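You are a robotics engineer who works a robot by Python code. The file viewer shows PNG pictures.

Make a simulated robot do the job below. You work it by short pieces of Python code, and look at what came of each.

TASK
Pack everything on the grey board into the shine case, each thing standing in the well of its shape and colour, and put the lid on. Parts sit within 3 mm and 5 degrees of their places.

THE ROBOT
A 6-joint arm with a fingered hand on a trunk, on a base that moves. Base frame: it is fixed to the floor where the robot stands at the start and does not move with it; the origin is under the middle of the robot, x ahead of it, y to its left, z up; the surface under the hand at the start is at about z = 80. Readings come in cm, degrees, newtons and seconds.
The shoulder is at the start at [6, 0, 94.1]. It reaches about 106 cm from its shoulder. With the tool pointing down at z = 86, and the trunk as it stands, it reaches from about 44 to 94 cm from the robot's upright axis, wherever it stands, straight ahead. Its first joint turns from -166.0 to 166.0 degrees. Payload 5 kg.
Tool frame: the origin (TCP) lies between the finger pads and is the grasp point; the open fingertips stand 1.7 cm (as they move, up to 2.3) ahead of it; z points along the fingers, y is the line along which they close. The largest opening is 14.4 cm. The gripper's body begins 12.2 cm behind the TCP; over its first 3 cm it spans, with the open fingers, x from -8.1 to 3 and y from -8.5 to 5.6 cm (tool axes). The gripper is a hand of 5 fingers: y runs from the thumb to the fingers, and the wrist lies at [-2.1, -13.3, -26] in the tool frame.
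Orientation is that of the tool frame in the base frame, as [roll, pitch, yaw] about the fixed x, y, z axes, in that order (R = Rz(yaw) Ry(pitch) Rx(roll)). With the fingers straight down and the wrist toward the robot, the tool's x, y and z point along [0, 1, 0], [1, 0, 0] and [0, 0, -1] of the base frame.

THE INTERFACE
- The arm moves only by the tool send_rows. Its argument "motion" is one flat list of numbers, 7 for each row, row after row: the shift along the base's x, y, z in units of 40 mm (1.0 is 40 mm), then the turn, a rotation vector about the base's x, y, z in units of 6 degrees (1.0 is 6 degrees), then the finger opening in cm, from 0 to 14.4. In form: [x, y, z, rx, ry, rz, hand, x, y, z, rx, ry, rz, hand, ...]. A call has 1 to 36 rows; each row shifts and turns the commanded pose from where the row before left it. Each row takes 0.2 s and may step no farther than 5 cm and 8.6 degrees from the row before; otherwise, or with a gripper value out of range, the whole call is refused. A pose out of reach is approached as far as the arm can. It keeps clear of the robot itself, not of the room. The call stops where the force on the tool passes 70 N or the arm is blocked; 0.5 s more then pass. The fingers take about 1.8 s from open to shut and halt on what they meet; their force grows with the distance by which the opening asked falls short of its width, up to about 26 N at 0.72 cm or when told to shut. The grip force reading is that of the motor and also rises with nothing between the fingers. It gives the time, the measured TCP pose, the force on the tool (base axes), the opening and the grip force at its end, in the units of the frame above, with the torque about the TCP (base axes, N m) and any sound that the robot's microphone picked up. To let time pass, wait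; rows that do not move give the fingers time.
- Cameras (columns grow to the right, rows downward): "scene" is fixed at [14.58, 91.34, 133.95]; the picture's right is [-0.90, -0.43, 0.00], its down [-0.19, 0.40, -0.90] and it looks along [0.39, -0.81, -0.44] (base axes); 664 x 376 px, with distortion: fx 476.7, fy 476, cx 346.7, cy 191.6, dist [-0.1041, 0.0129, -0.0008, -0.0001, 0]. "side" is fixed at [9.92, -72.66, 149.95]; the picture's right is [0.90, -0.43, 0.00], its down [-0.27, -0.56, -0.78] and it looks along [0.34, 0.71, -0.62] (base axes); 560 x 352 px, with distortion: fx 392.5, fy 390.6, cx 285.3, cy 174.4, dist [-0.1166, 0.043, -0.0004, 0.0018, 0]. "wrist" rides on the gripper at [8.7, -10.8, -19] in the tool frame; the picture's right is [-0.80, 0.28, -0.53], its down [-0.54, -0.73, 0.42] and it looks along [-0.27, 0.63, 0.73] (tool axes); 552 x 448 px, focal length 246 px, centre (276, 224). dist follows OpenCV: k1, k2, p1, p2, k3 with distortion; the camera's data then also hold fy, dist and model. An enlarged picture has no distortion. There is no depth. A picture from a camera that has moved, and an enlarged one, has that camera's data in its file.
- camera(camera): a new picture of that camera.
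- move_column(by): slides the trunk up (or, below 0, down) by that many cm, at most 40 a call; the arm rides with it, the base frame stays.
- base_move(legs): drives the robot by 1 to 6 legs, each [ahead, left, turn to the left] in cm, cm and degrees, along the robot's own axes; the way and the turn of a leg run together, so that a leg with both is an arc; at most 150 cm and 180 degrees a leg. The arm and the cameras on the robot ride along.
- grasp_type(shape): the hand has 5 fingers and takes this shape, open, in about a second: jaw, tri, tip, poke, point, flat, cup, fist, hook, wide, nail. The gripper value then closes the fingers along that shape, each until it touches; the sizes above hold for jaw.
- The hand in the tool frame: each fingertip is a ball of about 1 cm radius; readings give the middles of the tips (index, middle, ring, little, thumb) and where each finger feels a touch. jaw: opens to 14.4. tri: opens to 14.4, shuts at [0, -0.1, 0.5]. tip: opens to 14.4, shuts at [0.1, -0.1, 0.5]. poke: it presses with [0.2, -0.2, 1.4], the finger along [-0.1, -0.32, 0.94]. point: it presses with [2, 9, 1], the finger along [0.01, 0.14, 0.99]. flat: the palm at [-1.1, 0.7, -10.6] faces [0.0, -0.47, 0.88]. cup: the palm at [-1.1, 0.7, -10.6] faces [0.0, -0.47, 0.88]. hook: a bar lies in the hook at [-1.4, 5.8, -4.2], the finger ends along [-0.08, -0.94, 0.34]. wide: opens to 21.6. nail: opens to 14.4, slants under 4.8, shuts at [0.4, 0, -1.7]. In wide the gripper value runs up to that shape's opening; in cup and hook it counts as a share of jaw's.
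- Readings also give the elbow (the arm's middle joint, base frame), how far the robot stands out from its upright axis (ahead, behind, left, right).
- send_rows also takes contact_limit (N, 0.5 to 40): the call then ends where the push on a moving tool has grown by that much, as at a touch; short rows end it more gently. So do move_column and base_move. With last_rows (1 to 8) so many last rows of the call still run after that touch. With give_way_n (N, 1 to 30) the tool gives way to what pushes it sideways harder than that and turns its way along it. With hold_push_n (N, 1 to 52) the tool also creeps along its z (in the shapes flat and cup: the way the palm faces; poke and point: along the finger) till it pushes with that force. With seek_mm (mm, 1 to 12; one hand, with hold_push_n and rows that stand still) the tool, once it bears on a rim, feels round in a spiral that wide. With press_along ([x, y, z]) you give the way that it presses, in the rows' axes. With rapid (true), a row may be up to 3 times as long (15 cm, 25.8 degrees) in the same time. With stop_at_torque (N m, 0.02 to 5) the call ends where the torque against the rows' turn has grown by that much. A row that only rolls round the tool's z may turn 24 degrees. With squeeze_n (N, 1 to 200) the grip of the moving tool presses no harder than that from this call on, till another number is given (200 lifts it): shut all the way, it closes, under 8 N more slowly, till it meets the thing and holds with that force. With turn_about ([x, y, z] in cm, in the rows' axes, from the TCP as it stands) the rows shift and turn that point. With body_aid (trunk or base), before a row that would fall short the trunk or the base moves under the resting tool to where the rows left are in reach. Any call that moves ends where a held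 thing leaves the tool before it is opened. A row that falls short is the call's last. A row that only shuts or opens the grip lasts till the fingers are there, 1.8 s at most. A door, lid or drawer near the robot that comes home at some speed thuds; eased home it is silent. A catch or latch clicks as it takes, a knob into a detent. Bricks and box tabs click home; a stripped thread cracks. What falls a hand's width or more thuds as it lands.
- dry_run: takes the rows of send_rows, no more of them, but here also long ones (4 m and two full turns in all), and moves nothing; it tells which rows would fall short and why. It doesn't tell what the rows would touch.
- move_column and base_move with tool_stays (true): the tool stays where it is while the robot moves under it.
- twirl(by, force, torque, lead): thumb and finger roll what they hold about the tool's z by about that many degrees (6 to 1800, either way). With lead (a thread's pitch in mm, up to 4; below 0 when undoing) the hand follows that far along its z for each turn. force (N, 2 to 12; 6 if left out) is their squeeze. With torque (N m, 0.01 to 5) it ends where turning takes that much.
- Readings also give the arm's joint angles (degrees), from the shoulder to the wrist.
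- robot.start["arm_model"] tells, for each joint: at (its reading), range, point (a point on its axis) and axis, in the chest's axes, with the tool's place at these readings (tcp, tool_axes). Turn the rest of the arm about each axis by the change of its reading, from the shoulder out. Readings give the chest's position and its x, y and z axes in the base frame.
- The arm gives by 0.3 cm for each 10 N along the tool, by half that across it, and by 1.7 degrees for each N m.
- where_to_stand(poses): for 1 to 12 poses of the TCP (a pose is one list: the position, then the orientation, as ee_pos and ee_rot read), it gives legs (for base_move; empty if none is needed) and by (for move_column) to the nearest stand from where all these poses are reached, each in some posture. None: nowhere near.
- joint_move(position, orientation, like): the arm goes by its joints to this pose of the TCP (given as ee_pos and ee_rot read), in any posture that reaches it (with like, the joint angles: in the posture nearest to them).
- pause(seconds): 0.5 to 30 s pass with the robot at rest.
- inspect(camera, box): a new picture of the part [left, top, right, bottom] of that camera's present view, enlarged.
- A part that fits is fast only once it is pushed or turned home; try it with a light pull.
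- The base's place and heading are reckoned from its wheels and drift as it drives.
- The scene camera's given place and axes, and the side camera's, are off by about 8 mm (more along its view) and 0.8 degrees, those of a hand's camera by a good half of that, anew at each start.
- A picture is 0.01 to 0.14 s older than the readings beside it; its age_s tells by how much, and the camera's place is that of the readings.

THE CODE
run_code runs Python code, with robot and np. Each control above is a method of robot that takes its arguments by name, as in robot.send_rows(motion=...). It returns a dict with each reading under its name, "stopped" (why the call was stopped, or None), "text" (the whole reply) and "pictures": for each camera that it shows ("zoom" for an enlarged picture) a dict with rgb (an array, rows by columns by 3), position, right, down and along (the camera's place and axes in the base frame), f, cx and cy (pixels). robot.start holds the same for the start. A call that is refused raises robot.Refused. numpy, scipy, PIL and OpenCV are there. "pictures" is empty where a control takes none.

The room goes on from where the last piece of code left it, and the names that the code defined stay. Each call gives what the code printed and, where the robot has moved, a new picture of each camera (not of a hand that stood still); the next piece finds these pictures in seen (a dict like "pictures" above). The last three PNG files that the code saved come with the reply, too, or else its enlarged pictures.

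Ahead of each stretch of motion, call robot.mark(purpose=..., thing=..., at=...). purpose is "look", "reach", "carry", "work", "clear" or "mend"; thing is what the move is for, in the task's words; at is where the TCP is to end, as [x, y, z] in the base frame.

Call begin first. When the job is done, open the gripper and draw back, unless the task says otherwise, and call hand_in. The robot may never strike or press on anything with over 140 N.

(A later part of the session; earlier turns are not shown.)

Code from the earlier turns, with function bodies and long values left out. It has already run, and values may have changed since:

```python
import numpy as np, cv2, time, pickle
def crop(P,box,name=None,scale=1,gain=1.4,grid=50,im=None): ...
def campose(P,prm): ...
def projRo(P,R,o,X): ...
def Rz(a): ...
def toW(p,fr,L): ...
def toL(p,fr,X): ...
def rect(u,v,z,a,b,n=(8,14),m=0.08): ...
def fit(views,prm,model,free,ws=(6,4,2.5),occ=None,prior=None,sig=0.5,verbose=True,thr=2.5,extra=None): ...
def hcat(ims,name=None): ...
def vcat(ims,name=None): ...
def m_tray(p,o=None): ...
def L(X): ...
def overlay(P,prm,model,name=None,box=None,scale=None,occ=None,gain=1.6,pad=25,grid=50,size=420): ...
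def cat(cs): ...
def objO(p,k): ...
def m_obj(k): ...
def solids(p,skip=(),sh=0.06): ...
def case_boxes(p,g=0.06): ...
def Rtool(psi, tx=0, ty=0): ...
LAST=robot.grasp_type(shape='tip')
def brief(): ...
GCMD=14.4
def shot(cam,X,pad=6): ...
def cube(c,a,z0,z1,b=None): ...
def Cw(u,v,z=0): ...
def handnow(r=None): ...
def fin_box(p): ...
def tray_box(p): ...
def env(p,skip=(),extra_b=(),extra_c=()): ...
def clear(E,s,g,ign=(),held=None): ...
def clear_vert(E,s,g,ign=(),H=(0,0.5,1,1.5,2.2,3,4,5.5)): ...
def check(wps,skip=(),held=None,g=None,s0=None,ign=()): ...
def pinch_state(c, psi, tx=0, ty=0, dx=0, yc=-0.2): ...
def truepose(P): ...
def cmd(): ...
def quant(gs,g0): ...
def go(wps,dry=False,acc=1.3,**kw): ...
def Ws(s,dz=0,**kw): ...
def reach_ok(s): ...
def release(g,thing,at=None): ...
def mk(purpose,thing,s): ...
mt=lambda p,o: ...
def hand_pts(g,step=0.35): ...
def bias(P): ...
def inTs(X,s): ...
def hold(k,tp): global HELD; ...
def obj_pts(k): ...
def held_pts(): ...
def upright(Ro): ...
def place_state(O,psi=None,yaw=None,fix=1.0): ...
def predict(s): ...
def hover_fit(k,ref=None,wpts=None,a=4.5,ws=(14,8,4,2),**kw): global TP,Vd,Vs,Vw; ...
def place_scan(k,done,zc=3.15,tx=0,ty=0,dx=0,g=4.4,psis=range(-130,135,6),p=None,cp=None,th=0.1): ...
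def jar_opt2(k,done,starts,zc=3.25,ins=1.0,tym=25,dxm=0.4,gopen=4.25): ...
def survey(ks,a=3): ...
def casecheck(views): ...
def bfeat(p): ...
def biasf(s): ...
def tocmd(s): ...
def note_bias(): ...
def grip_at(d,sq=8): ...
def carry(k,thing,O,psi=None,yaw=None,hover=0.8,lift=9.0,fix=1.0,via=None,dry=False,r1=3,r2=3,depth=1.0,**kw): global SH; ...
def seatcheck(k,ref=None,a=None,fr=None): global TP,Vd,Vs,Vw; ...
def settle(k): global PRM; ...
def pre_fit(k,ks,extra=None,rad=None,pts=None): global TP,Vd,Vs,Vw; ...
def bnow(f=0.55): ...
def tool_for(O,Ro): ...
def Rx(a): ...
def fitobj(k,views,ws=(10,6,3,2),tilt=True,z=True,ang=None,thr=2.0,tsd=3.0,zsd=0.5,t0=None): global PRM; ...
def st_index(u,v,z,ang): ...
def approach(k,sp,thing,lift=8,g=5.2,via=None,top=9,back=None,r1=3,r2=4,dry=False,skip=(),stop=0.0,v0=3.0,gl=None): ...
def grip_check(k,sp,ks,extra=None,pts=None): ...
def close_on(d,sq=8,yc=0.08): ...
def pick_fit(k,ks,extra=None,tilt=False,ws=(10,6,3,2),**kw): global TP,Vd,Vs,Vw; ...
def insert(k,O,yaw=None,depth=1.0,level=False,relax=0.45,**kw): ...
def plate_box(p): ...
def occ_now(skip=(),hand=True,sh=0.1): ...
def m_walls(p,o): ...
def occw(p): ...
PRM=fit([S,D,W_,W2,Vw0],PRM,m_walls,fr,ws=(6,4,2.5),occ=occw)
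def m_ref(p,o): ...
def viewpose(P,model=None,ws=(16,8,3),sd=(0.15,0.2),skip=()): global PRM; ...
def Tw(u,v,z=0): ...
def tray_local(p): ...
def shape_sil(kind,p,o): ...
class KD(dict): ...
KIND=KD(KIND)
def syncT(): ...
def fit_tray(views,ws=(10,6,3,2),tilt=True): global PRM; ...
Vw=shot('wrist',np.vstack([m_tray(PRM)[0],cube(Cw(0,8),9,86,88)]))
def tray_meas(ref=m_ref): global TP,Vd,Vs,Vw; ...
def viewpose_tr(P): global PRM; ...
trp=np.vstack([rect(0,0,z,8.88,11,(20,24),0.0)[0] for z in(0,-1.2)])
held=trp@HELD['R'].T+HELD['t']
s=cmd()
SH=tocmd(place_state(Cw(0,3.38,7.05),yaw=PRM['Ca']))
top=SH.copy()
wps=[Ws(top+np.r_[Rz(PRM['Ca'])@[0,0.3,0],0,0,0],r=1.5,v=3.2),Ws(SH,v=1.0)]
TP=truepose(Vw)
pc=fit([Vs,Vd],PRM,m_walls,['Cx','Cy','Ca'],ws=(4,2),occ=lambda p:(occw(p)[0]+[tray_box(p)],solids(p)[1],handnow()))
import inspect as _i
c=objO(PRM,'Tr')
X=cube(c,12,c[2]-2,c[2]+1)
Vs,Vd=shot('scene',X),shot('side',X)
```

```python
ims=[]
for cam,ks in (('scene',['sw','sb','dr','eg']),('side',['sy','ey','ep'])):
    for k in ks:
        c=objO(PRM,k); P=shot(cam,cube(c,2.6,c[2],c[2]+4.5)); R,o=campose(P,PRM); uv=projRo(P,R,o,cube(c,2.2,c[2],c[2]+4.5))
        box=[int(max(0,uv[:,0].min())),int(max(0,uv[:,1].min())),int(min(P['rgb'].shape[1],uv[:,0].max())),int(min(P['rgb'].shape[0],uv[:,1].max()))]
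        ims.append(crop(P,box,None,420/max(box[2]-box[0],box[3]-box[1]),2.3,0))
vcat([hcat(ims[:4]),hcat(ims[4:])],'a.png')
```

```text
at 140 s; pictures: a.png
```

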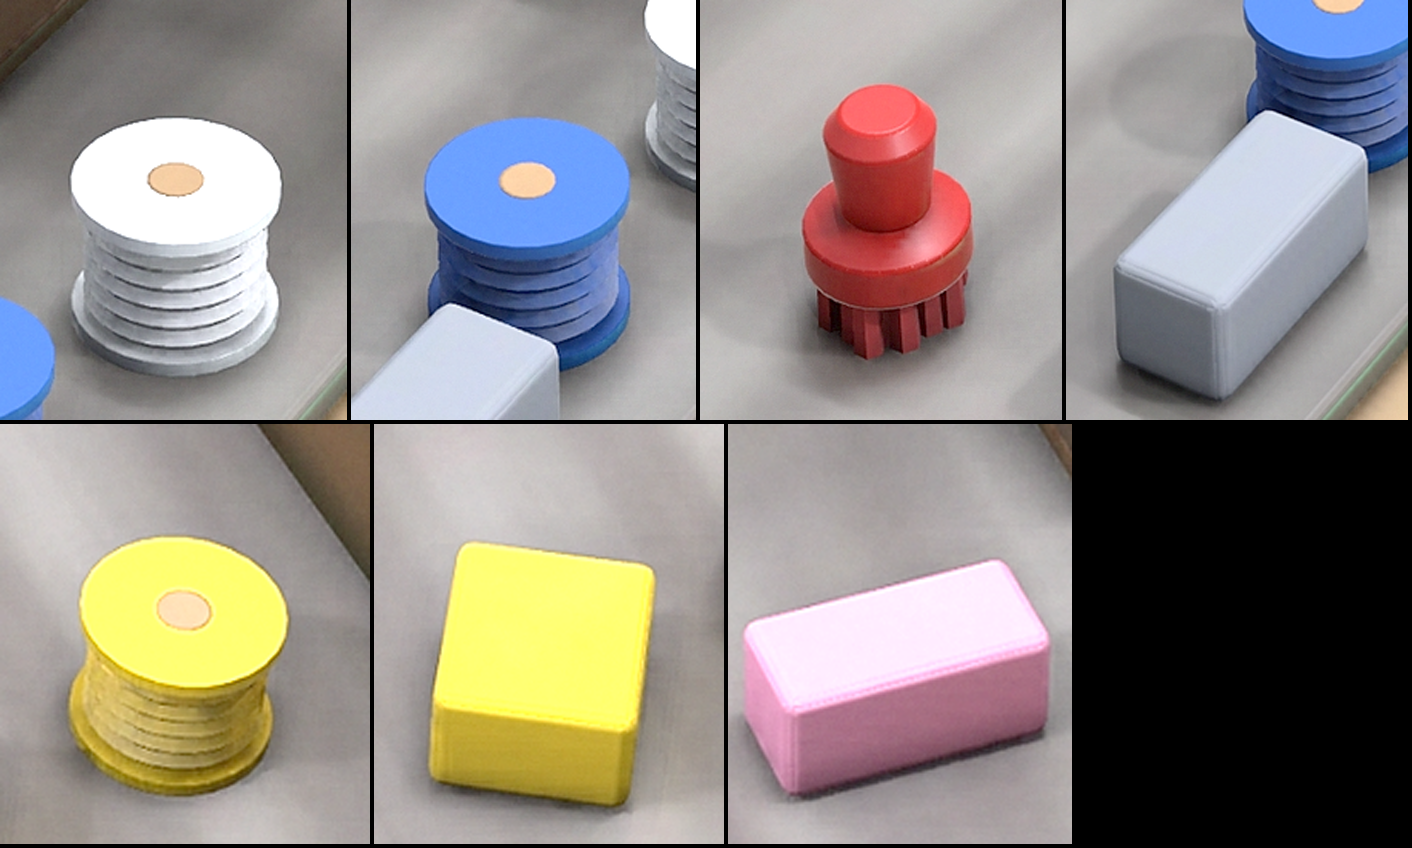

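```python
DT=dict(sw=(5.5,7.8),sy=(5.5,2),sb=(5.5,-4),dr=(0,-8.2),db=(0,8.2),eg=(-5.5,6.8),ey=(-5.5,0),ep=(-5.5,-6.8))
def placedT(p,ks):
    p=dict(p)
    for k in ks:
        X=toW(p,'T',[*DT[k],-0.9])[0]; p[k+':x'],p[k+':y'],p[k+':z']=X; p[k+':a']=p['Ta']
    return p
ZC=dict(sw=2.2,sy=2.2,sb=2.2,dr=3.5,db=3.5,eg=1.95,ey=1.95,ep=1.95)
GW=dict(sw=3.9,sy=3.9,sb=3.9,dr=2.4,db=2.4,eg=2.8,ep=2.8,ey=4.3)
def scanT(k,done,g=None,psis=range(-124,125,10),zc=None,tx=0,ty=0):
    p=placedT(PRM,done); E=env(p,skip=[k]); cp=Tw(*DT[k],-0.9+(zc or ZC[k])); out=[]
    for psi in psis:
        s=pinch_state(cp,psi,tx,ty,0,0.0); c=clear_vert(E,s,g or GW[k],ign=('tray',)); ct=clear(E,s,g or GW[k])
        out.append('%d:%.2f%s'%(psi,c[0],'('+c[1]+'/'+c[2]+')'))
    print(k,'|',done,'\n   ',' '.join(out))
for k in DT: scanT(k,[])
```

```text
sw | [] 
    -124:0.19(wall/t_dist) -114:0.09(wall/t_dist) -104:0.05(wall/t_dist) -94:0.04(wall/t_dist) -84:0.05(wall/t_dist) -74:0.09(wall/t_dist) -64:0.20(wall/t_dist) -54:0.40(wall/t_dist) -44:0.69(wall/t_dist) -34:0.51(wall/i_dist) -24:0.35(wall/i_dist) -14:0.27(wall/i_dist) -4:0.24(wall/i_dist) 6:0.27(wall/i_dist) 16:0.36(wall/i_dist) 26:0.52(wall/i_dist) 36:0.76(wall/i_dist) 46:0.61(wall/i_dist) 56:0.39(wall/i_dist) 66:0.25(wall/i_dist) 76:0.17(wall/i_dist) 86:0.14(wall/i_dist) 96:0.17(wall/i_dist) 106:0.25(wall/i_dist) 116:0.40(wall/i_dist)
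sy | [] 
    -124:1.21(wall/t_dist) -114:1.67(wall/t_dist) -104:2.18(wall/t_dist) -94:2.40(jw/i_dist) -84:2.28(wall/i_dist) -74:1.83(wall/i_dist) -64:1.41(wall/i_dist) -54:1.04(wall/i_dist) -44:0.61(fin/IP) -34:0.01(fin/IP) -24:-0.23(fin/IP) -14:-0.32(fin/t_dist) -4:-0.37(fin/t_dist) 6:-0.31(fin/t_dist) 16:-0.22(fin/IP) 26:-0.10(fin/IP) 36:0.07(fin/IP) 46:0.51(fin/IP) 56:1.13(fin/IP) 66:1.86(wall/i_dist) 76:2.31(wall/i_dist) 86:2.44(jr/i_dist) 96:2.14(wall/t_dist) 106:1.64(wall/t_dist) 116:1.18(wall/t_dist)
sb | [] 
    -124:1.21(wall/t_dist) -114:1.68(wall/t_dist) -104:2.18(wall/t_dist) -94:2.45(jb/i_dist) -84:2.28(wall/i_dist) -74:1.83(wall/i_dist) -64:1.07(fin/IP) -54:0.47(fin/IP) -44:0.03(fin/IP) -34:-0.10(fin/IP) -24:-0.23(fin/IP) -14:-0.32(fin/t_dist) -4:-0.28(fin/IP) 6:0.13(fin/IP) 16:0.36(wall/i_dist) 26:0.53(wall/i_dist) 36:0.76(wall/i_dist) 46:1.07(wall/i_dist) 56:1.44(wall/i_dist) 66:1.86(wall/i_dist) 76:2.31(wall/i_dist) 86:2.48(jw/i_dist) 96:2.15(wall/t_dist) 106:1.64(wall/t_dist) 116:1.18(wall/t_dist)
dr | [] 
    -124:1.08(fin/IP) -114:0.80(fin/t_dist) -104:0.62(fin/t_dist) -94:0.58(fin/t_dist) -84:0.63(fin/t_dist) -74:0.82(fin/t_dist) -64:1.11(fin/IP) -54:1.66(fin/IP) -44:2.15(bt/DIP) -34:2.39(bt/DIP) -24:2.87(bt/DIP) -14:3.48(bt/DIP) -4:3.70(jg/i_dist) 6:3.15(bo/IP) 16:2.45(bo/IP) 26:1.90(bo/IP) 36:1.63(bo/IP) 46:1.39(fin/DIP) 56:0.79(fin/DIP) 66:0.53(fin/DIP) 76:0.53(fin/DIP) 86:0.51(fin/i_mid) 96:0.54(fin/DIP) 106:0.57(fin/DIP) 116:0.93(fin/DIP)
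db | [] 
    -124:0.79(fin/DIP) -114:0.53(fin/DIP) -104:0.53(fin/DIP) -94:0.51(fin/i_mid) -84:0.54(fin/DIP) -74:0.57(fin/DIP) -64:0.93(fin/DIP) -54:1.52(fin/DIP) -44:1.73(wall/t_dist) -34:1.93(wall/t_dist) -24:2.18(wall/t_dist) -14:2.48(wall/t_dist) -4:2.79(wall/i_dist) 6:2.51(wall/i_dist) 16:2.24(wall/i_dist) 26:2.02(wall/i_dist) 36:1.83(wall/i_dist) 46:1.61(fin/IP) 56:1.08(fin/IP) 66:0.80(fin/t_dist) 76:0.62(fin/t_dist) 86:0.58(fin/t_dist) 96:0.63(fin/t_dist) 106:0.82(fin/t_dist) 116:1.11(fin/IP)
eg | [] 
    -124:1.21(wall/t_dist) -114:1.03(wall/t_dist) -104:0.92(wall/t_dist) -94:0.89(wall/t_dist) -84:0.93(wall/t_dist) -74:1.04(wall/t_dist) -64:1.21(wall/t_dist) -54:0.86(wall/t_dist) -44:0.57(wall/t_dist) -34:0.35(wall/t_dist) -24:0.19(wall/t_dist) -14:0.11(wall/t_dist) -4:0.08(wall/t_dist) 6:0.11(wall/t_dist) 16:0.20(wall/t_dist) 26:0.36(wall/t_dist) 36:0.59(wall/t_dist) 46:0.88(wall/t_dist) 56:1.24(wall/t_dist) 66:1.33(wall/i_dist) 76:1.23(wall/i_dist) 86:1.21(wall/i_dist) 96:1.24(wall/i_dist) 106:1.35(wall/i_dist) 116:1.25(fin/IP)
ey | [] 
    -124:1.14(wall/i_dist) -114:1.59(wall/i_dist) -104:2.09(wall/i_dist) -94:2.41(Bk/t_dist) -84:1.91(wall/t_dist) -74:1.36(wall/t_dist) -64:0.86(wall/t_dist) -54:0.43(wall/t_dist) -44:0.11(wall/t_dist) -34:-0.15(fin/DIP) -24:-0.36(fin/DIP) -14:-0.44(fin/i_mid) -4:-0.49(fin/i_mid) 6:-0.41(fin/DIP) 16:-0.32(fin/DIP) 26:-0.09(wall/t_dist) 36:0.12(wall/t_dist) 46:0.46(wall/t_dist) 56:0.89(wall/t_dist) 66:1.40(wall/t_dist) 76:1.95(wall/t_dist) 86:2.34(Bk/i_dist) 96:2.05(wall/i_dist) 106:1.56(wall/i_dist) 116:1.10(fin/IP)
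ep | [] 
    -124:1.30(fin/IP) -114:1.83(ledge/DIP) -104:1.76(bo/i_mid) -94:1.53(bo/i_mid) -84:1.51(bo/i_mid) -74:1.60(wall/t_dist) -64:1.21(wall/t_dist) -54:0.86(wall/t_dist) -44:0.57(wall/t_dist) -34:0.34(wall/t_dist) -24:0.19(wall/t_dist) -14:0.10(wall/t_dist) -4:0.08(wall/t_dist) 6:0.11(wall/t_dist) 16:0.20(wall/t_dist) 26:0.36(wall/t_dist) 36:0.58(wall/t_dist) 46:0.88(wall/t_dist) 56:1.23(wall/t_dist) 66:1.63(ledge/t_dist) 76:1.20(bo/IP) 86:1.15(bo/IP) 96:1.11(bo/t_prox) 106:1.11(bo/IP) 116:1.37(bo/IP)
at 140 s; pictures: none, as the robot has not moved
```

```python
def scanT(k,done,g=None,psis=range(-124,125,10),zc=None,tx=0,ty=0,th=0.15):
    p=placedT(PRM,done); E=env(p,skip=[k]); cp=Tw(*DT[k],-0.9+(zc or ZC[k])); out=[]
    for psi in psis:
        s=pinch_state(cp,psi,tx,ty,0,0.0); c=clear_vert(E,s,g or GW[k],ign=('tray',))
        if c[0]>th: out.append('%d:%.2f%s'%(psi,c[0],'('+c[1]+'/'+c[2]+')'))
    print(k,'|',done,'\n   ',' '.join(out))
def scanP(k,gone,g,psis=range(-124,125,10),zc=None,th=0.3):
    p=placedT(PRM,gone); E=env(p,skip=[k]); cp=objO(p,k)+[0,0,zc or ZC[k]]; out=[]
    for psi in psis:
        s=pinch_state(cp,psi,0,0,0,0.0); c=clear_vert(E,s,g,ign=('board',))
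        if c[0]>th:
            ok,q,sv=reach_ok(s); out.append('%d:%.2f%s%s'%(psi,c[0],'('+c[1]+')','' if ok else ' NOREACH'))
    print('pick',k,'|',gone,'\n   ',' '.join(out))
scanT('sw',['sy']); scanT('sb',['sy']); scanT('sb',['sy','sw']); scanT('sw',['sy','db']);scanT('sb',['sy','dr'])
scanT('db',['sy','sw','sb','eg','ey','ep']); scanT('dr',['sy','sw','sb','eg','ey','ep'])
scanT('eg',['ey','db'],psis=[-4],th=-9); scanT('ep',['ey','dr'],psis=[-4],th=-9); scanT('ey',['sy','sw','sb'],psis=[-94,86],th=-9)
for k,g in dict(sw=4.8,sb=4.8,sy=4.8,dr=3.4,db=3.4).items(): scanP(k,[],g)
scanP('ey',[],5.2,psis=[54.6,-125.4],th=-9); scanP('ey',['sy'],5.2,psis=[54.6,-125.4],th=-9); scanP('ep',[],3.6,psis=[85.5,-94.5],th=-9); scanP('eg',[],3.6,psis=[-4],th=-9)
```

```text
sw | ['sy'] 
    -124:0.19(wall/t_dist) -64:0.20(wall/t_dist) -54:0.40(wall/t_dist) -44:0.69(wall/t_dist) -34:0.51(wall/i_dist) -24:0.35(wall/i_dist) -14:0.27(wall/i_dist) -4:0.24(wall/i_dist) 6:0.27(wall/i_dist) 16:0.36(wall/i_dist) 26:0.52(wall/i_dist) 36:0.76(wall/i_dist) 46:0.61(wall/i_dist) 56:0.39(wall/i_dist) 116:0.40(wall/i_dist)
sb | ['sy'] 
    -124:0.60(sy/t_dist) -64:0.64(sy/t_dist) -54:0.47(fin/IP) 16:0.36(wall/i_dist) 26:0.53(wall/i_dist) 36:0.76(wall/i_dist) 46:1.07(wall/i_dist) 56:0.51(sy/DIP) 66:0.30(sy/i_dist) 106:0.35(sy/DIP) 116:0.61(sy/DIP)
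sb | ['sy', 'sw'] 
    -124:0.60(sy/t_dist) -64:0.64(sy/t_dist) -54:0.47(fin/IP) 16:0.36(wall/i_dist) 26:0.53(wall/i_dist) 36:0.76(wall/i_dist) 46:1.07(wall/i_dist) 56:0.51(sy/DIP) 66:0.30(sy/i_dist) 106:0.35(sy/DIP) 116:0.61(sy/DIP)
sw | ['sy', 'db'] 
    -124:0.19(wall/t_dist) -64:0.20(wall/t_dist) -54:0.40(wall/t_dist) -44:0.69(wall/t_dist) -34:0.17(db/IP) 26:0.52(wall/i_dist) 36:0.76(wall/i_dist) 46:0.61(wall/i_dist) 56:0.39(wall/i_dist) 116:0.40(wall/i_dist)
sb | ['sy', 'dr'] 
    -124:0.60(sy/t_dist) -64:0.64(sy/t_dist) -54:0.47(fin/IP) 16:0.36(wall/i_dist) 26:0.37(dr/IP) 36:0.37(dr/t_prox) 46:0.33(dr/IP) 56:0.51(sy/DIP) 66:0.30(sy/i_dist) 106:0.35(sy/DIP) 116:0.61(sy/DIP)
db | ['sy', 'sw', 'sb', 'eg', 'ey', 'ep'] 
    -124:0.79(fin/DIP) -114:0.53(fin/DIP) -104:0.53(fin/DIP) -94:0.51(fin/i_mid) -84:0.54(fin/DIP) -74:0.57(fin/DIP) -64:0.93(fin/DIP) -54:1.52(fin/DIP) -44:1.38(sw/i_dist) -34:1.11(sw/i_dist) -24:0.91(sw/i_dist) -14:0.81(sw/i_dist) -4:0.81(sw/i_dist) 6:0.91(sw/i_dist) 16:1.10(sw/i_dist) 26:1.36(sw/i_dist) 36:1.67(sw/i_dist) 46:1.61(fin/IP) 56:1.08(fin/IP) 66:0.80(fin/t_dist) 76:0.62(fin/t_dist) 86:0.58(fin/t_dist) 96:0.63(fin/t_dist) 106:0.82(fin/t_dist) 116:1.11(fin/IP)
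dr | ['sy', 'sw', 'sb', 'eg', 'ey', 'ep'] 
    -124:1.08(fin/IP) -114:0.80(fin/t_dist) -104:0.62(fin/t_dist) -94:0.58(fin/t_dist) -84:0.63(fin/t_dist) -74:0.82(fin/t_dist) -64:1.11(fin/IP) -54:1.66(fin/IP) -44:1.69(ep/t_dist) -34:1.48(ep/t_dist) -24:1.33(ep/t_dist) -14:1.23(ep/t_dist) -4:1.21(ep/t_dist) 6:1.24(ep/t_dist) 16:1.33(ep/t_dist) 26:1.50(ep/t_dist) 36:1.63(bo/IP) 46:1.39(fin/DIP) 56:0.79(fin/DIP) 66:0.53(fin/DIP) 76:0.53(fin/DIP) 86:0.51(fin/i_mid) 96:0.54(fin/DIP) 106:0.57(fin/DIP) 116:0.93(fin/DIP)
eg | ['ey', 'db'] 
    -4:0.02(db/DIP)
ep | ['ey', 'dr'] 
    -4:0.07(dr/DIP)
ey | ['sy', 'sw', 'sb'] 
    -94:2.41(Bk/t_dist) 86:2.34(Bk/i_dist)
pick sw | [] 
    -74:0.44(sb) -64:1.08(sb) -54:1.63(wall) -44:1.28(wall) -34:1.11(wall) -24:1.29(wall) -14:1.63(wall) -4:1.51(wall) 6:1.73(wall) 16:1.45(wall) 26:1.52(wall) 36:1.30(wall) 46:0.61(sb) 106:0.49(sb) 116:1.12(sb)
pick sb | [] 
    -24:0.78(eg) -14:1.40(eg) -4:2.00(eg) 6:2.58(eg) 16:2.63(sw) 26:1.99(sw) 36:1.32(sw) 46:0.67(sw)
pick sy | [] 
    -124:0.91(Ld) -114:1.78(Ld) -104:2.60(Ld) -94:3.45(Ld) -84:2.63(Ld) -74:1.76(Ld) -64:1.01(Ld) -54:0.52(Ld) 56:0.44(Ld) 66:0.71(Ld) 76:0.79(Ld) 86:0.89(Ld) 96:1.15(Ld) NOREACH 106:1.61(Ld) NOREACH 116:0.85(Ld) NOREACH
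pick dr | [] 
    -124:3.18(eg) NOREACH -114:3.19(sb) NOREACH -104:3.38(sb) NOREACH -94:3.78(sb) -84:4.33(sb) -74:3.96(eg) -64:3.46(eg) -54:2.97(eg) -44:2.51(eg) -34:2.10(eg) -24:1.80(eg) -14:1.63(eg) -4:1.59(eg) 6:1.63(eg) 16:1.75(eg) 26:1.95(eg) 36:2.22(eg) 46:2.56(eg) 56:2.96(eg) 66:3.27(sb) 76:3.54(sb) 86:3.92(sb) 96:4.40(sb) 106:3.99(eg) 116:3.56(eg)
pick db | [] 
    
pick ey | [] 
    54:2.09(sy) -125:2.07(sy)
pick ey | ['sy'] 
    54:3.98(Ld) -125:5.12(ep)
pick ep | [] 
    85:1.25(wall) -94:3.87(wall)
pick eg | [] 
    -4:0.86(dr)
at 140 s; pictures: none, as the robot has not moved
```

```python
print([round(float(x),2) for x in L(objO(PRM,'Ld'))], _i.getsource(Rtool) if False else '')
print(Rtool(0,10,0).round(2)); print(Rtool(0,0,10).round(2))
E=env(PRM,skip=['db']); cp=objO(PRM,'db')+[0,0,3.55]; res=[]
for psi in range(-124,125,5):
    for tx in(-12,-8,-4,0,4,8,12):
        for ty in(-15,-8,0,8,15):
            s=pinch_state(cp,psi,tx,ty,0,0.0); c=clear_vert(E,s,2.9,ign=('board',))
            res.append((round(c[0],2),psi,tx,ty,c[1],c[2]))
res.sort(reverse=True)
for txm in(0,4,8,12):
    print('tx<=',txm)
    for r in [r for r in res if abs(r[2])==txm][:7]: print('  ',r,reach_ok(pinch_state(cp,r[1],r[2],r[3],0,0.)))
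```

```text
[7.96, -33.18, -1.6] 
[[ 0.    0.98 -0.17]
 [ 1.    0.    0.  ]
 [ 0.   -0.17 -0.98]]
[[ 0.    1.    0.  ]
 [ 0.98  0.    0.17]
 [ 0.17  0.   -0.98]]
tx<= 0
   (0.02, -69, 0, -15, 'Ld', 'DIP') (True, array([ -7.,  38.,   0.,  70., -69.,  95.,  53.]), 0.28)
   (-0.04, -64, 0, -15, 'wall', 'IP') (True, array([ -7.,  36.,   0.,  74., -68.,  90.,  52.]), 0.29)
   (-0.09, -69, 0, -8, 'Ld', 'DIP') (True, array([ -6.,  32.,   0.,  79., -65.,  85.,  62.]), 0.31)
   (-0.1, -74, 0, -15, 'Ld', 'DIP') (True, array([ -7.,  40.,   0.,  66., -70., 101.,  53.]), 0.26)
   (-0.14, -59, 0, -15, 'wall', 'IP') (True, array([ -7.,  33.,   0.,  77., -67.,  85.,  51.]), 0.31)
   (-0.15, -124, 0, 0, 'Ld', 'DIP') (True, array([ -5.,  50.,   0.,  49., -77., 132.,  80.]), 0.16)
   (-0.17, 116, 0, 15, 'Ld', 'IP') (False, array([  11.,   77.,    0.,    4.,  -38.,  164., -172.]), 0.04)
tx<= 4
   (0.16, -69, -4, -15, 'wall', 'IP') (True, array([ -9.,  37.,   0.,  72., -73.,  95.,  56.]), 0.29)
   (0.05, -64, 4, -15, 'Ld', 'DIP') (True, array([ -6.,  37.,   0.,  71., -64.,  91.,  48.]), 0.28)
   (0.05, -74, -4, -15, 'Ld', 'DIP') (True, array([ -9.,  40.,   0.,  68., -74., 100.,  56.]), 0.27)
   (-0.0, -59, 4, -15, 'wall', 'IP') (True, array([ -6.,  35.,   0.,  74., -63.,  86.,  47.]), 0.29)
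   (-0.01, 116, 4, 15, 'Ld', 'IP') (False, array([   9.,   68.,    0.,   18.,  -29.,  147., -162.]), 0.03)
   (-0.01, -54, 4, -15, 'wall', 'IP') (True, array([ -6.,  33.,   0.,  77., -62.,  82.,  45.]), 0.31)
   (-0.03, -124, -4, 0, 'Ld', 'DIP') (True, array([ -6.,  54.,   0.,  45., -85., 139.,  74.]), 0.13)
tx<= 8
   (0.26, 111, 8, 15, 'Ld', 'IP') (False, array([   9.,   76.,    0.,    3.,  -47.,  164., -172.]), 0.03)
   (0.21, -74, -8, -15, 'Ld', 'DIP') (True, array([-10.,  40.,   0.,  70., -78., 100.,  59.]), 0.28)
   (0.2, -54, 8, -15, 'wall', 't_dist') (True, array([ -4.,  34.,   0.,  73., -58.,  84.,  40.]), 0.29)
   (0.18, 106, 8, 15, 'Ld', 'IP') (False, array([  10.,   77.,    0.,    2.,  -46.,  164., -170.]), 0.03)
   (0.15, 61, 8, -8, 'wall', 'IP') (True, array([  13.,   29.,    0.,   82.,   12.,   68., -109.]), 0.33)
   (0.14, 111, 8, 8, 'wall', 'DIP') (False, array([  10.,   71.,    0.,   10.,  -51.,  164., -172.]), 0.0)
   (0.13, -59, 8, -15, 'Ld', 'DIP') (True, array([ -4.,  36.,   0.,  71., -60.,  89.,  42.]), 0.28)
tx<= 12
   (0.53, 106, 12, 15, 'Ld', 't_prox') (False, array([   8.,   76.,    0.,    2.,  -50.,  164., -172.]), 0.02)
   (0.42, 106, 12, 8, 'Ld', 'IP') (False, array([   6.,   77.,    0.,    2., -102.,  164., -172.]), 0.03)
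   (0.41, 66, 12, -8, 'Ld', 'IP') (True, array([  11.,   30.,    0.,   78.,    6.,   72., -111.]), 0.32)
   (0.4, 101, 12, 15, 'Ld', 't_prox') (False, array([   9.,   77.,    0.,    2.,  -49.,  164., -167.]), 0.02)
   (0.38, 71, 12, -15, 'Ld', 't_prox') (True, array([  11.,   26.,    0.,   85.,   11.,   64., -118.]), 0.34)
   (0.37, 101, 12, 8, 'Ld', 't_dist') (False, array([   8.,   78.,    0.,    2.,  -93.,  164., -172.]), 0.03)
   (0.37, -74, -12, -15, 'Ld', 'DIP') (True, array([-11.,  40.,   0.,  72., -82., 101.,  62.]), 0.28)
at 140 s; pictures: none, as the robot has not moved
```

```python
res=[]
for psi in range(-84,-45,3):
    for tx in(-6,-3,0):
        for ty in(-15,-20,-25,-30,-35):
            s=pinch_state(cp,psi,tx,ty,0,0.0); c=clear_vert(E,s,2.9,ign=('board',))
            res.append((round(c[0],2),psi,tx,ty,c[1],c[2]))
res.sort(reverse=True)
for ty in(-15,-20,-25,-30,-35):
    for tx in (-6,-3,0):
        r=[r for r in res if r[3]==ty and r[2]==tx][0]; print('  ',r,reach_ok(pinch_state(cp,r[1],r[2],r[3],0,0.)))
scanT('db',['sy','sw','sb','eg','ey','ep'],tx=-3,ty=-28)
```

```text
(0.17, -72, -6, -15, 'Ld', 'DIP') (True, array([ -9.,  39.,   0.,  71., -75.,  98.,  58.]), 0.28)
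   (0.13, -69, -3, -15, 'Ld', 'DIP') (True, array([ -8.,  37.,   0.,  72., -72.,  95.,  56.]), 0.29)
   (0.1, -66, 0, -15, 'wall', 'IP') (True, array([ -7.,  36.,   0.,  72., -68.,  92.,  52.]), 0.29)
   (0.29, -69, -6, -20, 'wall', 'IP') (True, array([-10.,  41.,   0.,  67., -78., 102.,  51.]), 0.27)
   (0.21, -69, -3, -20, 'Ld', 'DIP') (True, array([ -9.,  42.,   0.,  65., -75., 102.,  48.]), 0.26)
   (0.19, -66, 0, -20, 'Ld', 'DIP') (True, array([ -8.,  41.,   0.,  66., -72.,  99.,  45.]), 0.26)
   (0.39, -69, -6, -25, 'Ld', 'DIP') (True, array([-10.,  46.,   0.,  61., -82., 109.,  43.]), 0.24)
   (0.36, -66, -3, -25, 'wall', 'IP') (True, array([ -9.,  45.,   0.,  62., -78., 106.,  41.]), 0.24)
   (0.27, -66, 0, -25, 'Ld', 'DIP') (True, array([ -8.,  45.,   0.,  59., -76., 107.,  38.]), 0.23)
   (0.46, -69, -6, -30, 'Ld', 'DIP') (True, array([-10.,  51.,   0.,  54., -87., 117.,  34.]), 0.21)
   (0.45, -66, -3, -30, 'Ld', 'DIP') (True, array([-10.,  49.,   0.,  55., -83., 114.,  33.]), 0.21)
   (0.41, -63, 0, -30, 'wall', 'IP') (True, array([ -9.,  48.,   0.,  56., -80., 111.,  31.]), 0.22)
   (0.58, -66, -6, -35, 'wall', 'IP') (True, array([-11.,  54.,   0.,  50., -91., 120.,  27.]), 0.19)
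   (0.52, -66, -3, -35, 'Ld', 'DIP') (True, array([-10.,  55.,   0.,  47., -90., 122.,  23.]), 0.17)
   (0.53, -63, 0, -35, 'Ld', 'DIP') (True, array([-10.,  54.,   0.,  48., -86., 120.,  22.]), 0.18)
db | ['sy', 'sw', 'sb', 'eg', 'ey', 'ep'] 
    -124:0.20(fin/DIP) -114:0.15(fin/DIP) -104:0.30(fin/DIP) -94:0.58(fin/i_mid) -84:0.91(fin/DIP) -74:1.18(fin/DIP) -64:1.35(wall/t_dist) -54:1.38(sw/DIP) -44:1.17(sw/DIP) -34:1.04(sw/i_dist) -24:0.91(sw/i_dist) -14:0.85(sw/i_dist) -4:0.89(sw/i_dist) 6:1.00(sw/i_dist) 16:1.17(sw/i_dist) 26:1.35(eg/t_dist) 36:1.54(eg/t_dist) 46:1.78(wall/i_dist) 56:1.54(fin/t_dist) 66:1.10(fin/t_dist) 76:0.65(fin/t_dist) 86:0.32(fin/t_dist) 96:0.23(fin/t_dist)
at 140 s; pictures: none, as the robot has not moved
```

```python
k='ey'; sp=pinch_state(objO(PRM,k)+[0,0,1.92],PRM[k+':a']+90,0,0,0,0.05); print(sp,reach_ok(sp))
_g=GCMD; GCMD=3.0
approach(k,sp,'yellow block',lift=6,g=5.2,top=12,r1=2.5,r2=5,dry=True)
GCMD=_g
print(clear(env(PRM),cmd(),3.0))
```

```text
[ 42.99 -21.74  83.46  54.57   0.     0.  ] (True, array([  48.,    9.,    0.,  114.,   14.,   84., -144.]), 0.44)
  clear: {'fin': (0.9, 't_dist', [59.1, 11.3, 90.1, -6.2]), 'board': (0.95, 'i_dist', [42.8, -21.6, 83.5, 54.6])} | ik err 0.0000 end q [  48.    8.    0.  114.   14.   84. -144.] min |j6| 37
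17 rows; every row is in reach
(0.9124560522900276, 'fin', 't_dist')
at 140 s; pictures: scene, wrist, side
```

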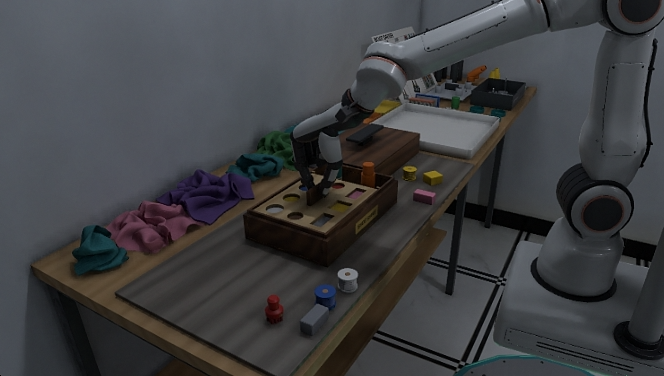

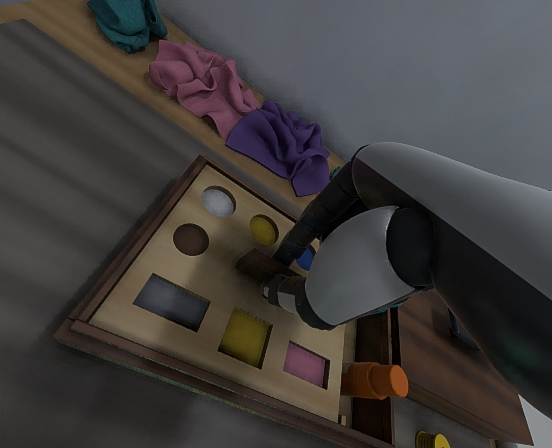

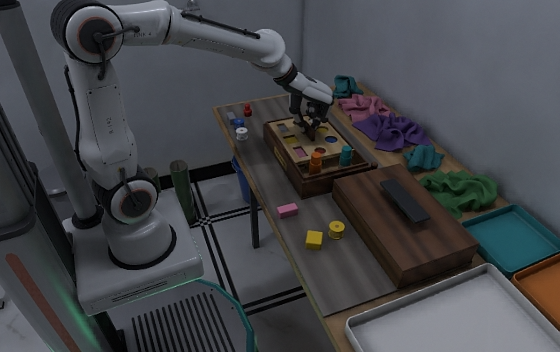

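```python
release(3.0,'tray'); brief()
c=objO(PRM,'Tr'); X=cube(c,12,c[2]-2,c[2]+1); Vs,Vd=shot('scene',X),shot('side',X)
fit_tray([Vs,Vd]); t=L(objO(PRM,'Tr')); print('case frame',t,'yaw',PRM['Tr:a']-PRM['Ca'])
if abs(t[2]-4.79)<0.08 and abs(PRM['Tr:tx'])<0.5 and abs(PRM['Tr:ty'])<0.5:
    approach(k,sp,'yellow block',lift=6,g=5.2,top=12,r1=2.5,r2=5)
    d=grip_check(k,sp,['sy','ep','Ld'])
```

```text
ee_pos: [59.21, 11.25, 90.01] | wrist_force: [-0.2, -0.5, 0.4] | mean force: [0.19, -0.14, -0.01] | ft_torque: [0.01, -0.02, -0.01] | opening: 3.05 | gripper_force: 0.1 | joints allow a turn about the tool's z of: [210.0, -10.0] | tips [0.01, 2.55, 0.62] [0.06, -2.57, 0.36] | q [-15.3, -3.6, 0.0, 118.6, -35.1, 36.7, 29.9] | chest z 94.06
fit: [('scene', 327, 0.1), ('side', 291, 0.1)]
   {'Tr:x': (58.944, 0.002), 'Tr:y': (11.35, 0.002), 'Tr:z': (87.485, 0.001), 'Tr:a': (-4.431, 0.015), 'Tr:tx': (-0.018, 0.011), 'Tr:ty': (-0.018, 0.012)}
case frame [-0.06  3.34  4.79] yaw -0.07120292210711376
  clear: {'fin': (0.82, 't_dist', [59.2, 11.2, 90.0, -6.2]), 'sy': (2.49, 'i_dist', [42.8, -21.6, 85.0, 54.6]), 'board': (0.95, 'i_dist', [42.8, -21.6, 83.5, 54.6])} | ik err 0.0000 end q [  48.    8.    0.  114.   14.   84. -144.] min |j6| 37
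ee_pos: [42.8, -21.68, 83.49] | wrist_force: [0.3, 0.3, 1.5] | ft_torque: [-0.05, 0.0, 0.04] | opening: 4.96 | gripper_force: 0.0 | joints allow a turn about the tool's z of: [70.0, -30.0] | tips [0.17, 3.63, 0.6] [-0.09, -3.68, 0.48] | q [47.9, 8.6, 0.0, 114.4, 14.2, 84.3, -144.2] | chest z 94.09
  rows 17 cmd [ 42.81 -21.63  83.47  54.57   0.     0.  ] read-cmd [-0.01 -0.05  0.02 -0.17 -0.14  0.04]
fit: [('v46', 50, 0.28)]
  view corr [0.091, -0.17, 0.003, 0.144, 0.087, -0.062]
  true-cmd [ 0.03 -0.24  0.02 -0.23 -0.2   0.19] model [ 0.18 -0.12 -0.  ]
  needed shift [ 0.15  0.12 -0.02] in tool [-0.06  0.18  0.02]
at 146 s; pictures: scene, wrist, side, a.png
```

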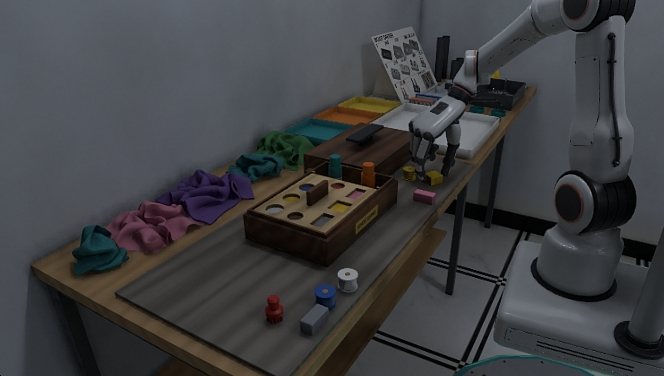

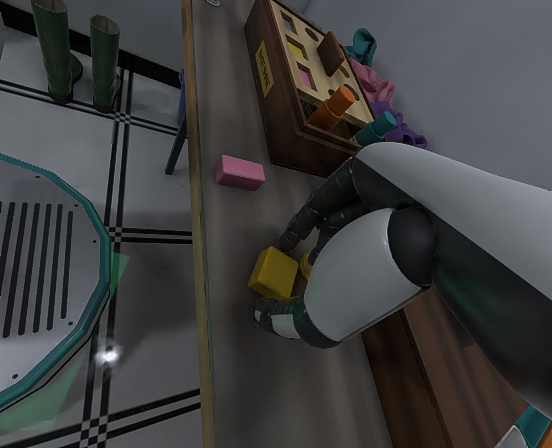

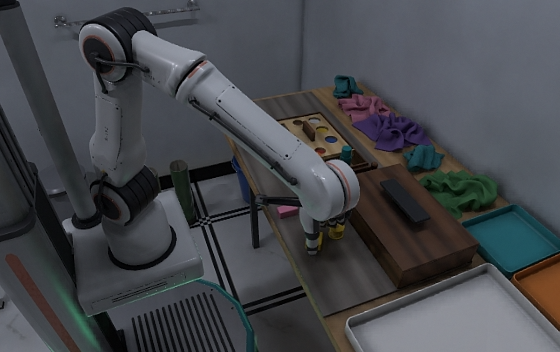

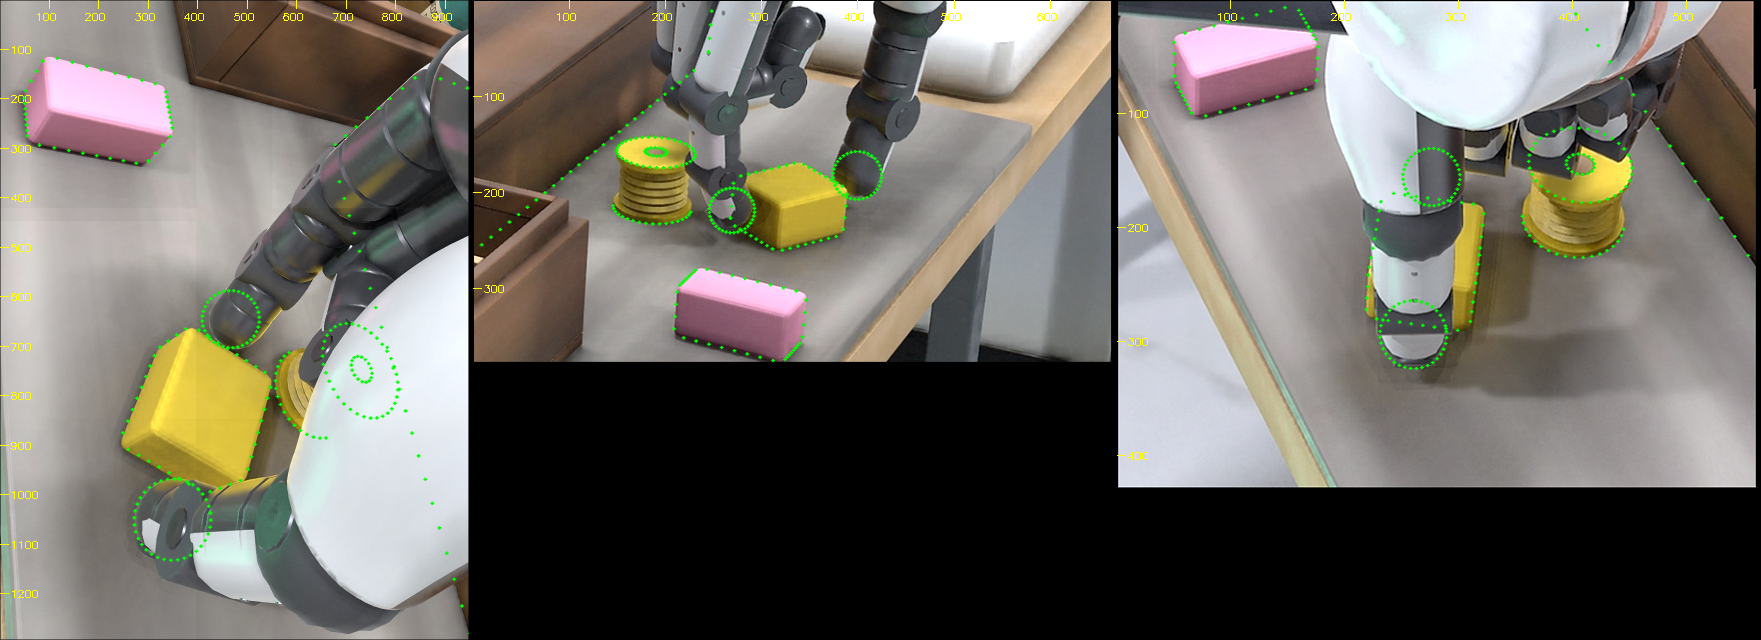

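```python
close_on(d,sq=6,yc=0.05)
pick_fit('ey',['ep','sy','Ld'],tilt=True,tsd=1.0)
```

```text
ee_pos: [42.87, -21.64, 83.42] | wrist_force: [0.1, -0.2, 0.7] | ft_torque: [-0.01, 0.02, 0.0] | opening: 3.6 | gripper_force: 6.4 | touch: [[-0.03, 2.26, 0.51], -, -, -, [-0.03, -1.79, 0.45]] | joints allow a turn about the tool's z of: [70.0, -30.0] | tips [0.01, 2.91, 0.59] [0.0, -2.8, 0.38] | q [47.6, 8.5, 0.0, 114.4, 14.5, 84.0, -143.9] | chest z 94.09
fit: [('v47', 46, 0.21)]
  view corr [0.275, -0.073, 0.056, 0.092, 0.057, 0.124]
  true-cmd [ 0.13 -0.16  0.01 -0.04 -0.09  0.24] model [ 0.16 -0.13 -0.  ]
fit: [('scene', 30, 0.31), ('side', 14, 0.35)]
   {'ey:x': (43.133, 0.006), 'ey:y': (-21.569, 0.009), 'ey:a': (-34.623, 0.279)}
fit: [('v47', 27, 0.63), ('scene', 24, 0.59), ('side', 13, 0.47)]
   {'ey:x': (43.153, 0.006), 'ey:y': (-21.553, 0.006), 'ey:a': (-34.368, 0.173), 'ey:tx': (0.158, 0.262), 'ey:ty': (-0.121, 0.284)}
  moved [0.13 0.15 0.  ] yaw 1.06
  foot in tool [0.01 0.17 2.36]
at 148 s; pictures: scene, wrist, side, b.png
```

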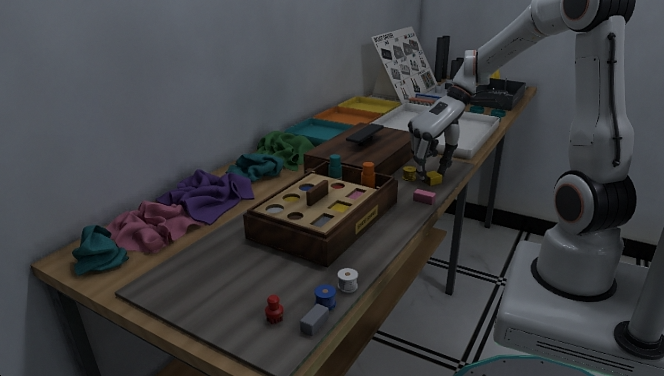

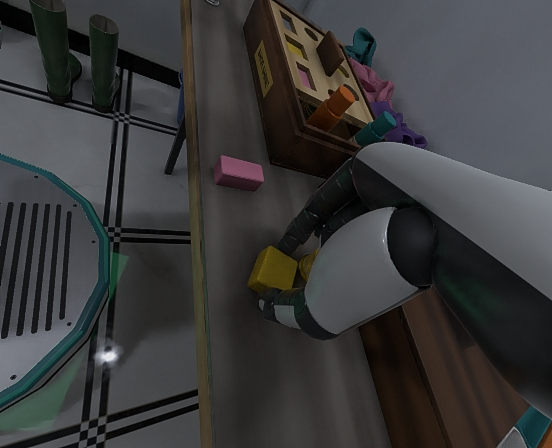

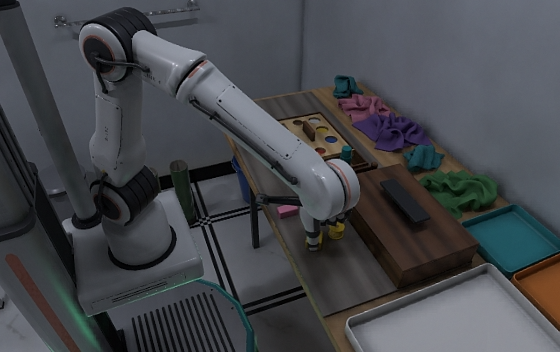

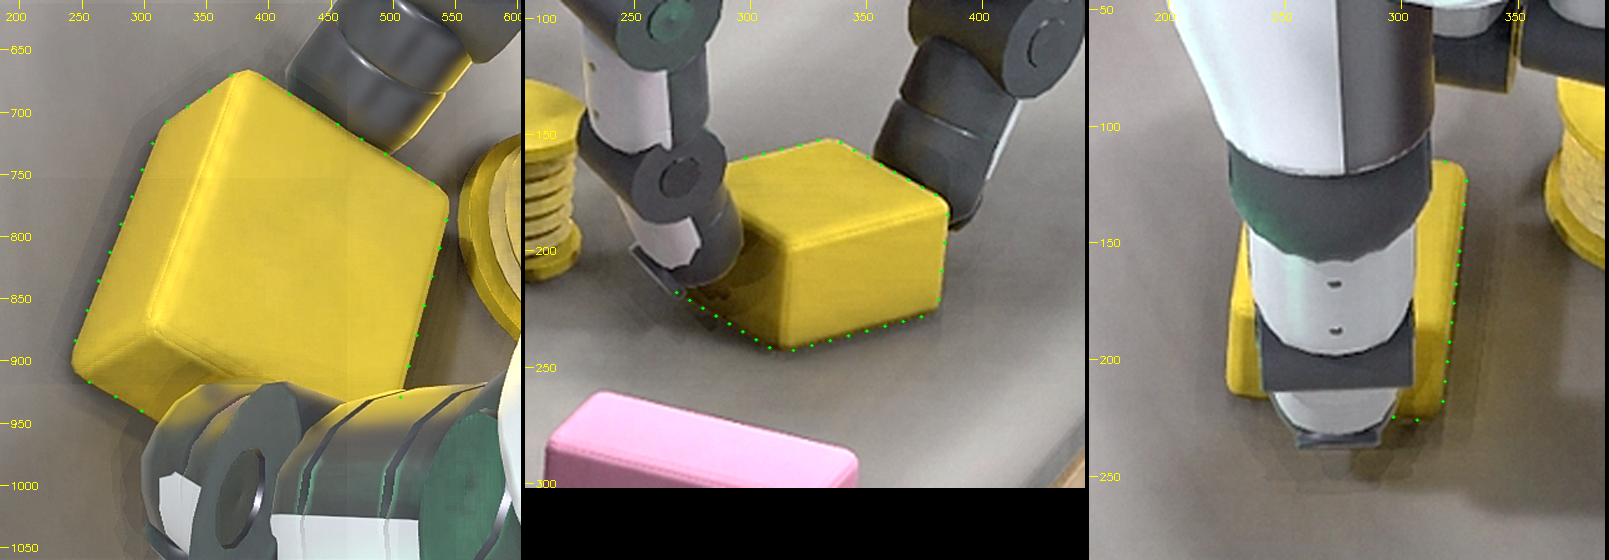

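```python
PRM['Tr:tx']=PRM['Tr:ty']=0.
def m_tref(p,o): return cat([m_tray(p),m_rim(p,o)])
def m_rim(p,o):
    X,T=m_walls(p,np.array([60,8,120.]) if o is None else o); z=toL(p,'C',X)[:,2]
    return X,T*(z>3.9)[:,None]
carry('ey','yellow block',Tw(*DT['ey']),yaw=PRM['Ta'],hover=0.7,lift=11.5,fix=0,r1=4,r2=3,depth=0.9,dry=True); print(SH)
```

```text
clear: {'board': (0.91, 'i_dist', [42.9, -21.6, 83.4, 54.4]), 'sy': (1.99, 'held', [42.9, -21.6, 85.8, 54.4]), 'bo': (1.62, 'held', [49.8, 0.1, 94.9, 74.1]), 'wall': (1.76, 'held', [53.5, 11.6, 90.8, 84.5]), 'tray': (1.63, 'i_dist', [53.5, 11.6, 90.5, 84.5])} | ik err 0.0000 end q [   2.    8.    0.  104.   16.   84. -125.] min |j6| 84
15 rows; every row is in reach
[53.47 11.63 90.53 84.47 -0.09  0.24]
at 148 s; pictures: scene, wrist, side
```

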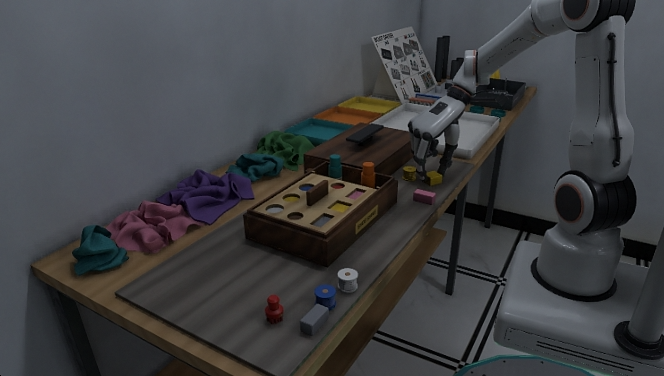

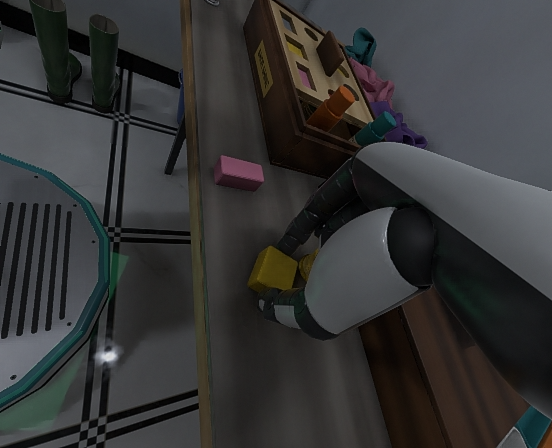

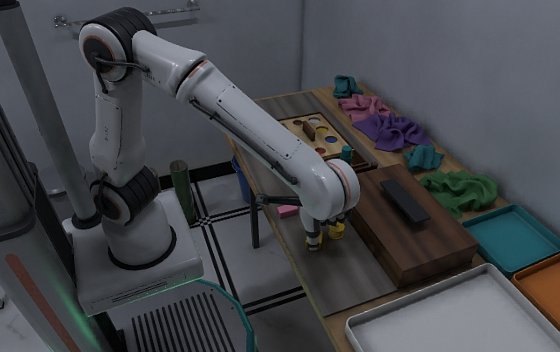

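```python
carry('ey','yellow block',Tw(*DT['ey']),yaw=PRM['Ta'],hover=0.7,lift=12,fix=0,r1=4,r2=3,depth=0.9)
hover_fit('ey',m_tref); print('tray frame',toL(PRM,'T',objO(PRM,'ey'))[0],'yaw',PRM['ey:a']-PRM['Ta'])
```

```text
clear: {'board': (0.91, 'i_dist', [42.9, -21.6, 83.4, 54.4]), 'sy': (1.99, 'held', [42.9, -21.6, 86.2, 54.4]), 'bo': (1.99, 'held', [49.8, -0.0, 95.4, 74.0]), 'wall': (1.71, 'held', [53.5, 11.6, 90.6, 84.5]), 'tray': (1.63, 'i_dist', [53.5, 11.6, 90.5, 84.5])} | ik err 0.0000 end q [   2.    8.    0.  104.   16.   84. -125.] min |j6| 84
ee_pos: [53.54, 11.56, 90.55] | wrist_force: [-0.3, 0.7, 0.1] | ft_torque: [-0.01, -0.03, 0.0] | opening: 3.72 | gripper_force: 5.7 | touch: [[-0.01, 2.2, 0.49], -, -, -, [-0.02, -1.78, 0.33]] | joints allow a turn about the tool's z of: [60.0, -40.0] | tips [0.01, 2.91, 0.59] [0.04, -2.76, 0.36] | q [2.4, 8.4, 0.0, 103.9, 15.5, 83.9, -125.6] | chest z 94.05
  rows 15 cmd [53.47 11.63 90.53 84.47 -0.09  0.24] read-cmd [ 0.07 -0.07  0.02 -0.04 -0.03 -0.02]
fit: [('v48', 274, 0.27)]
  view corr [-0.207, -0.038, -0.009, 0.002, 0.023, -0.052]
  true [53.48 11.57 90.57 84.38 -0.12  0.24] true-cmd [ 0.01 -0.06  0.04 -0.09 -0.03  0.  ]
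fit: [('v48', 25, 0.48), ('scene', 24, 0.17), ('side', 23, 0.2)]
   {'ey:x': (53.49, 0.005), 'ey:y': (11.724, 0.005), 'ey:z': (88.244, 0.004), 'ey:a': (-5.013, 0.153), 'ey:tx': (-1.069, 0.233), 'ey:ty': (0.033, 0.209)}
  vs predicted [ 0.01 -0.02  0.03] case frame [-5.52  3.29  5.55]
tray frame [-5.47 -0.05  0.76] yaw -0.5817745933277498
at 152 s; pictures: scene, wrist, side, a.png
```

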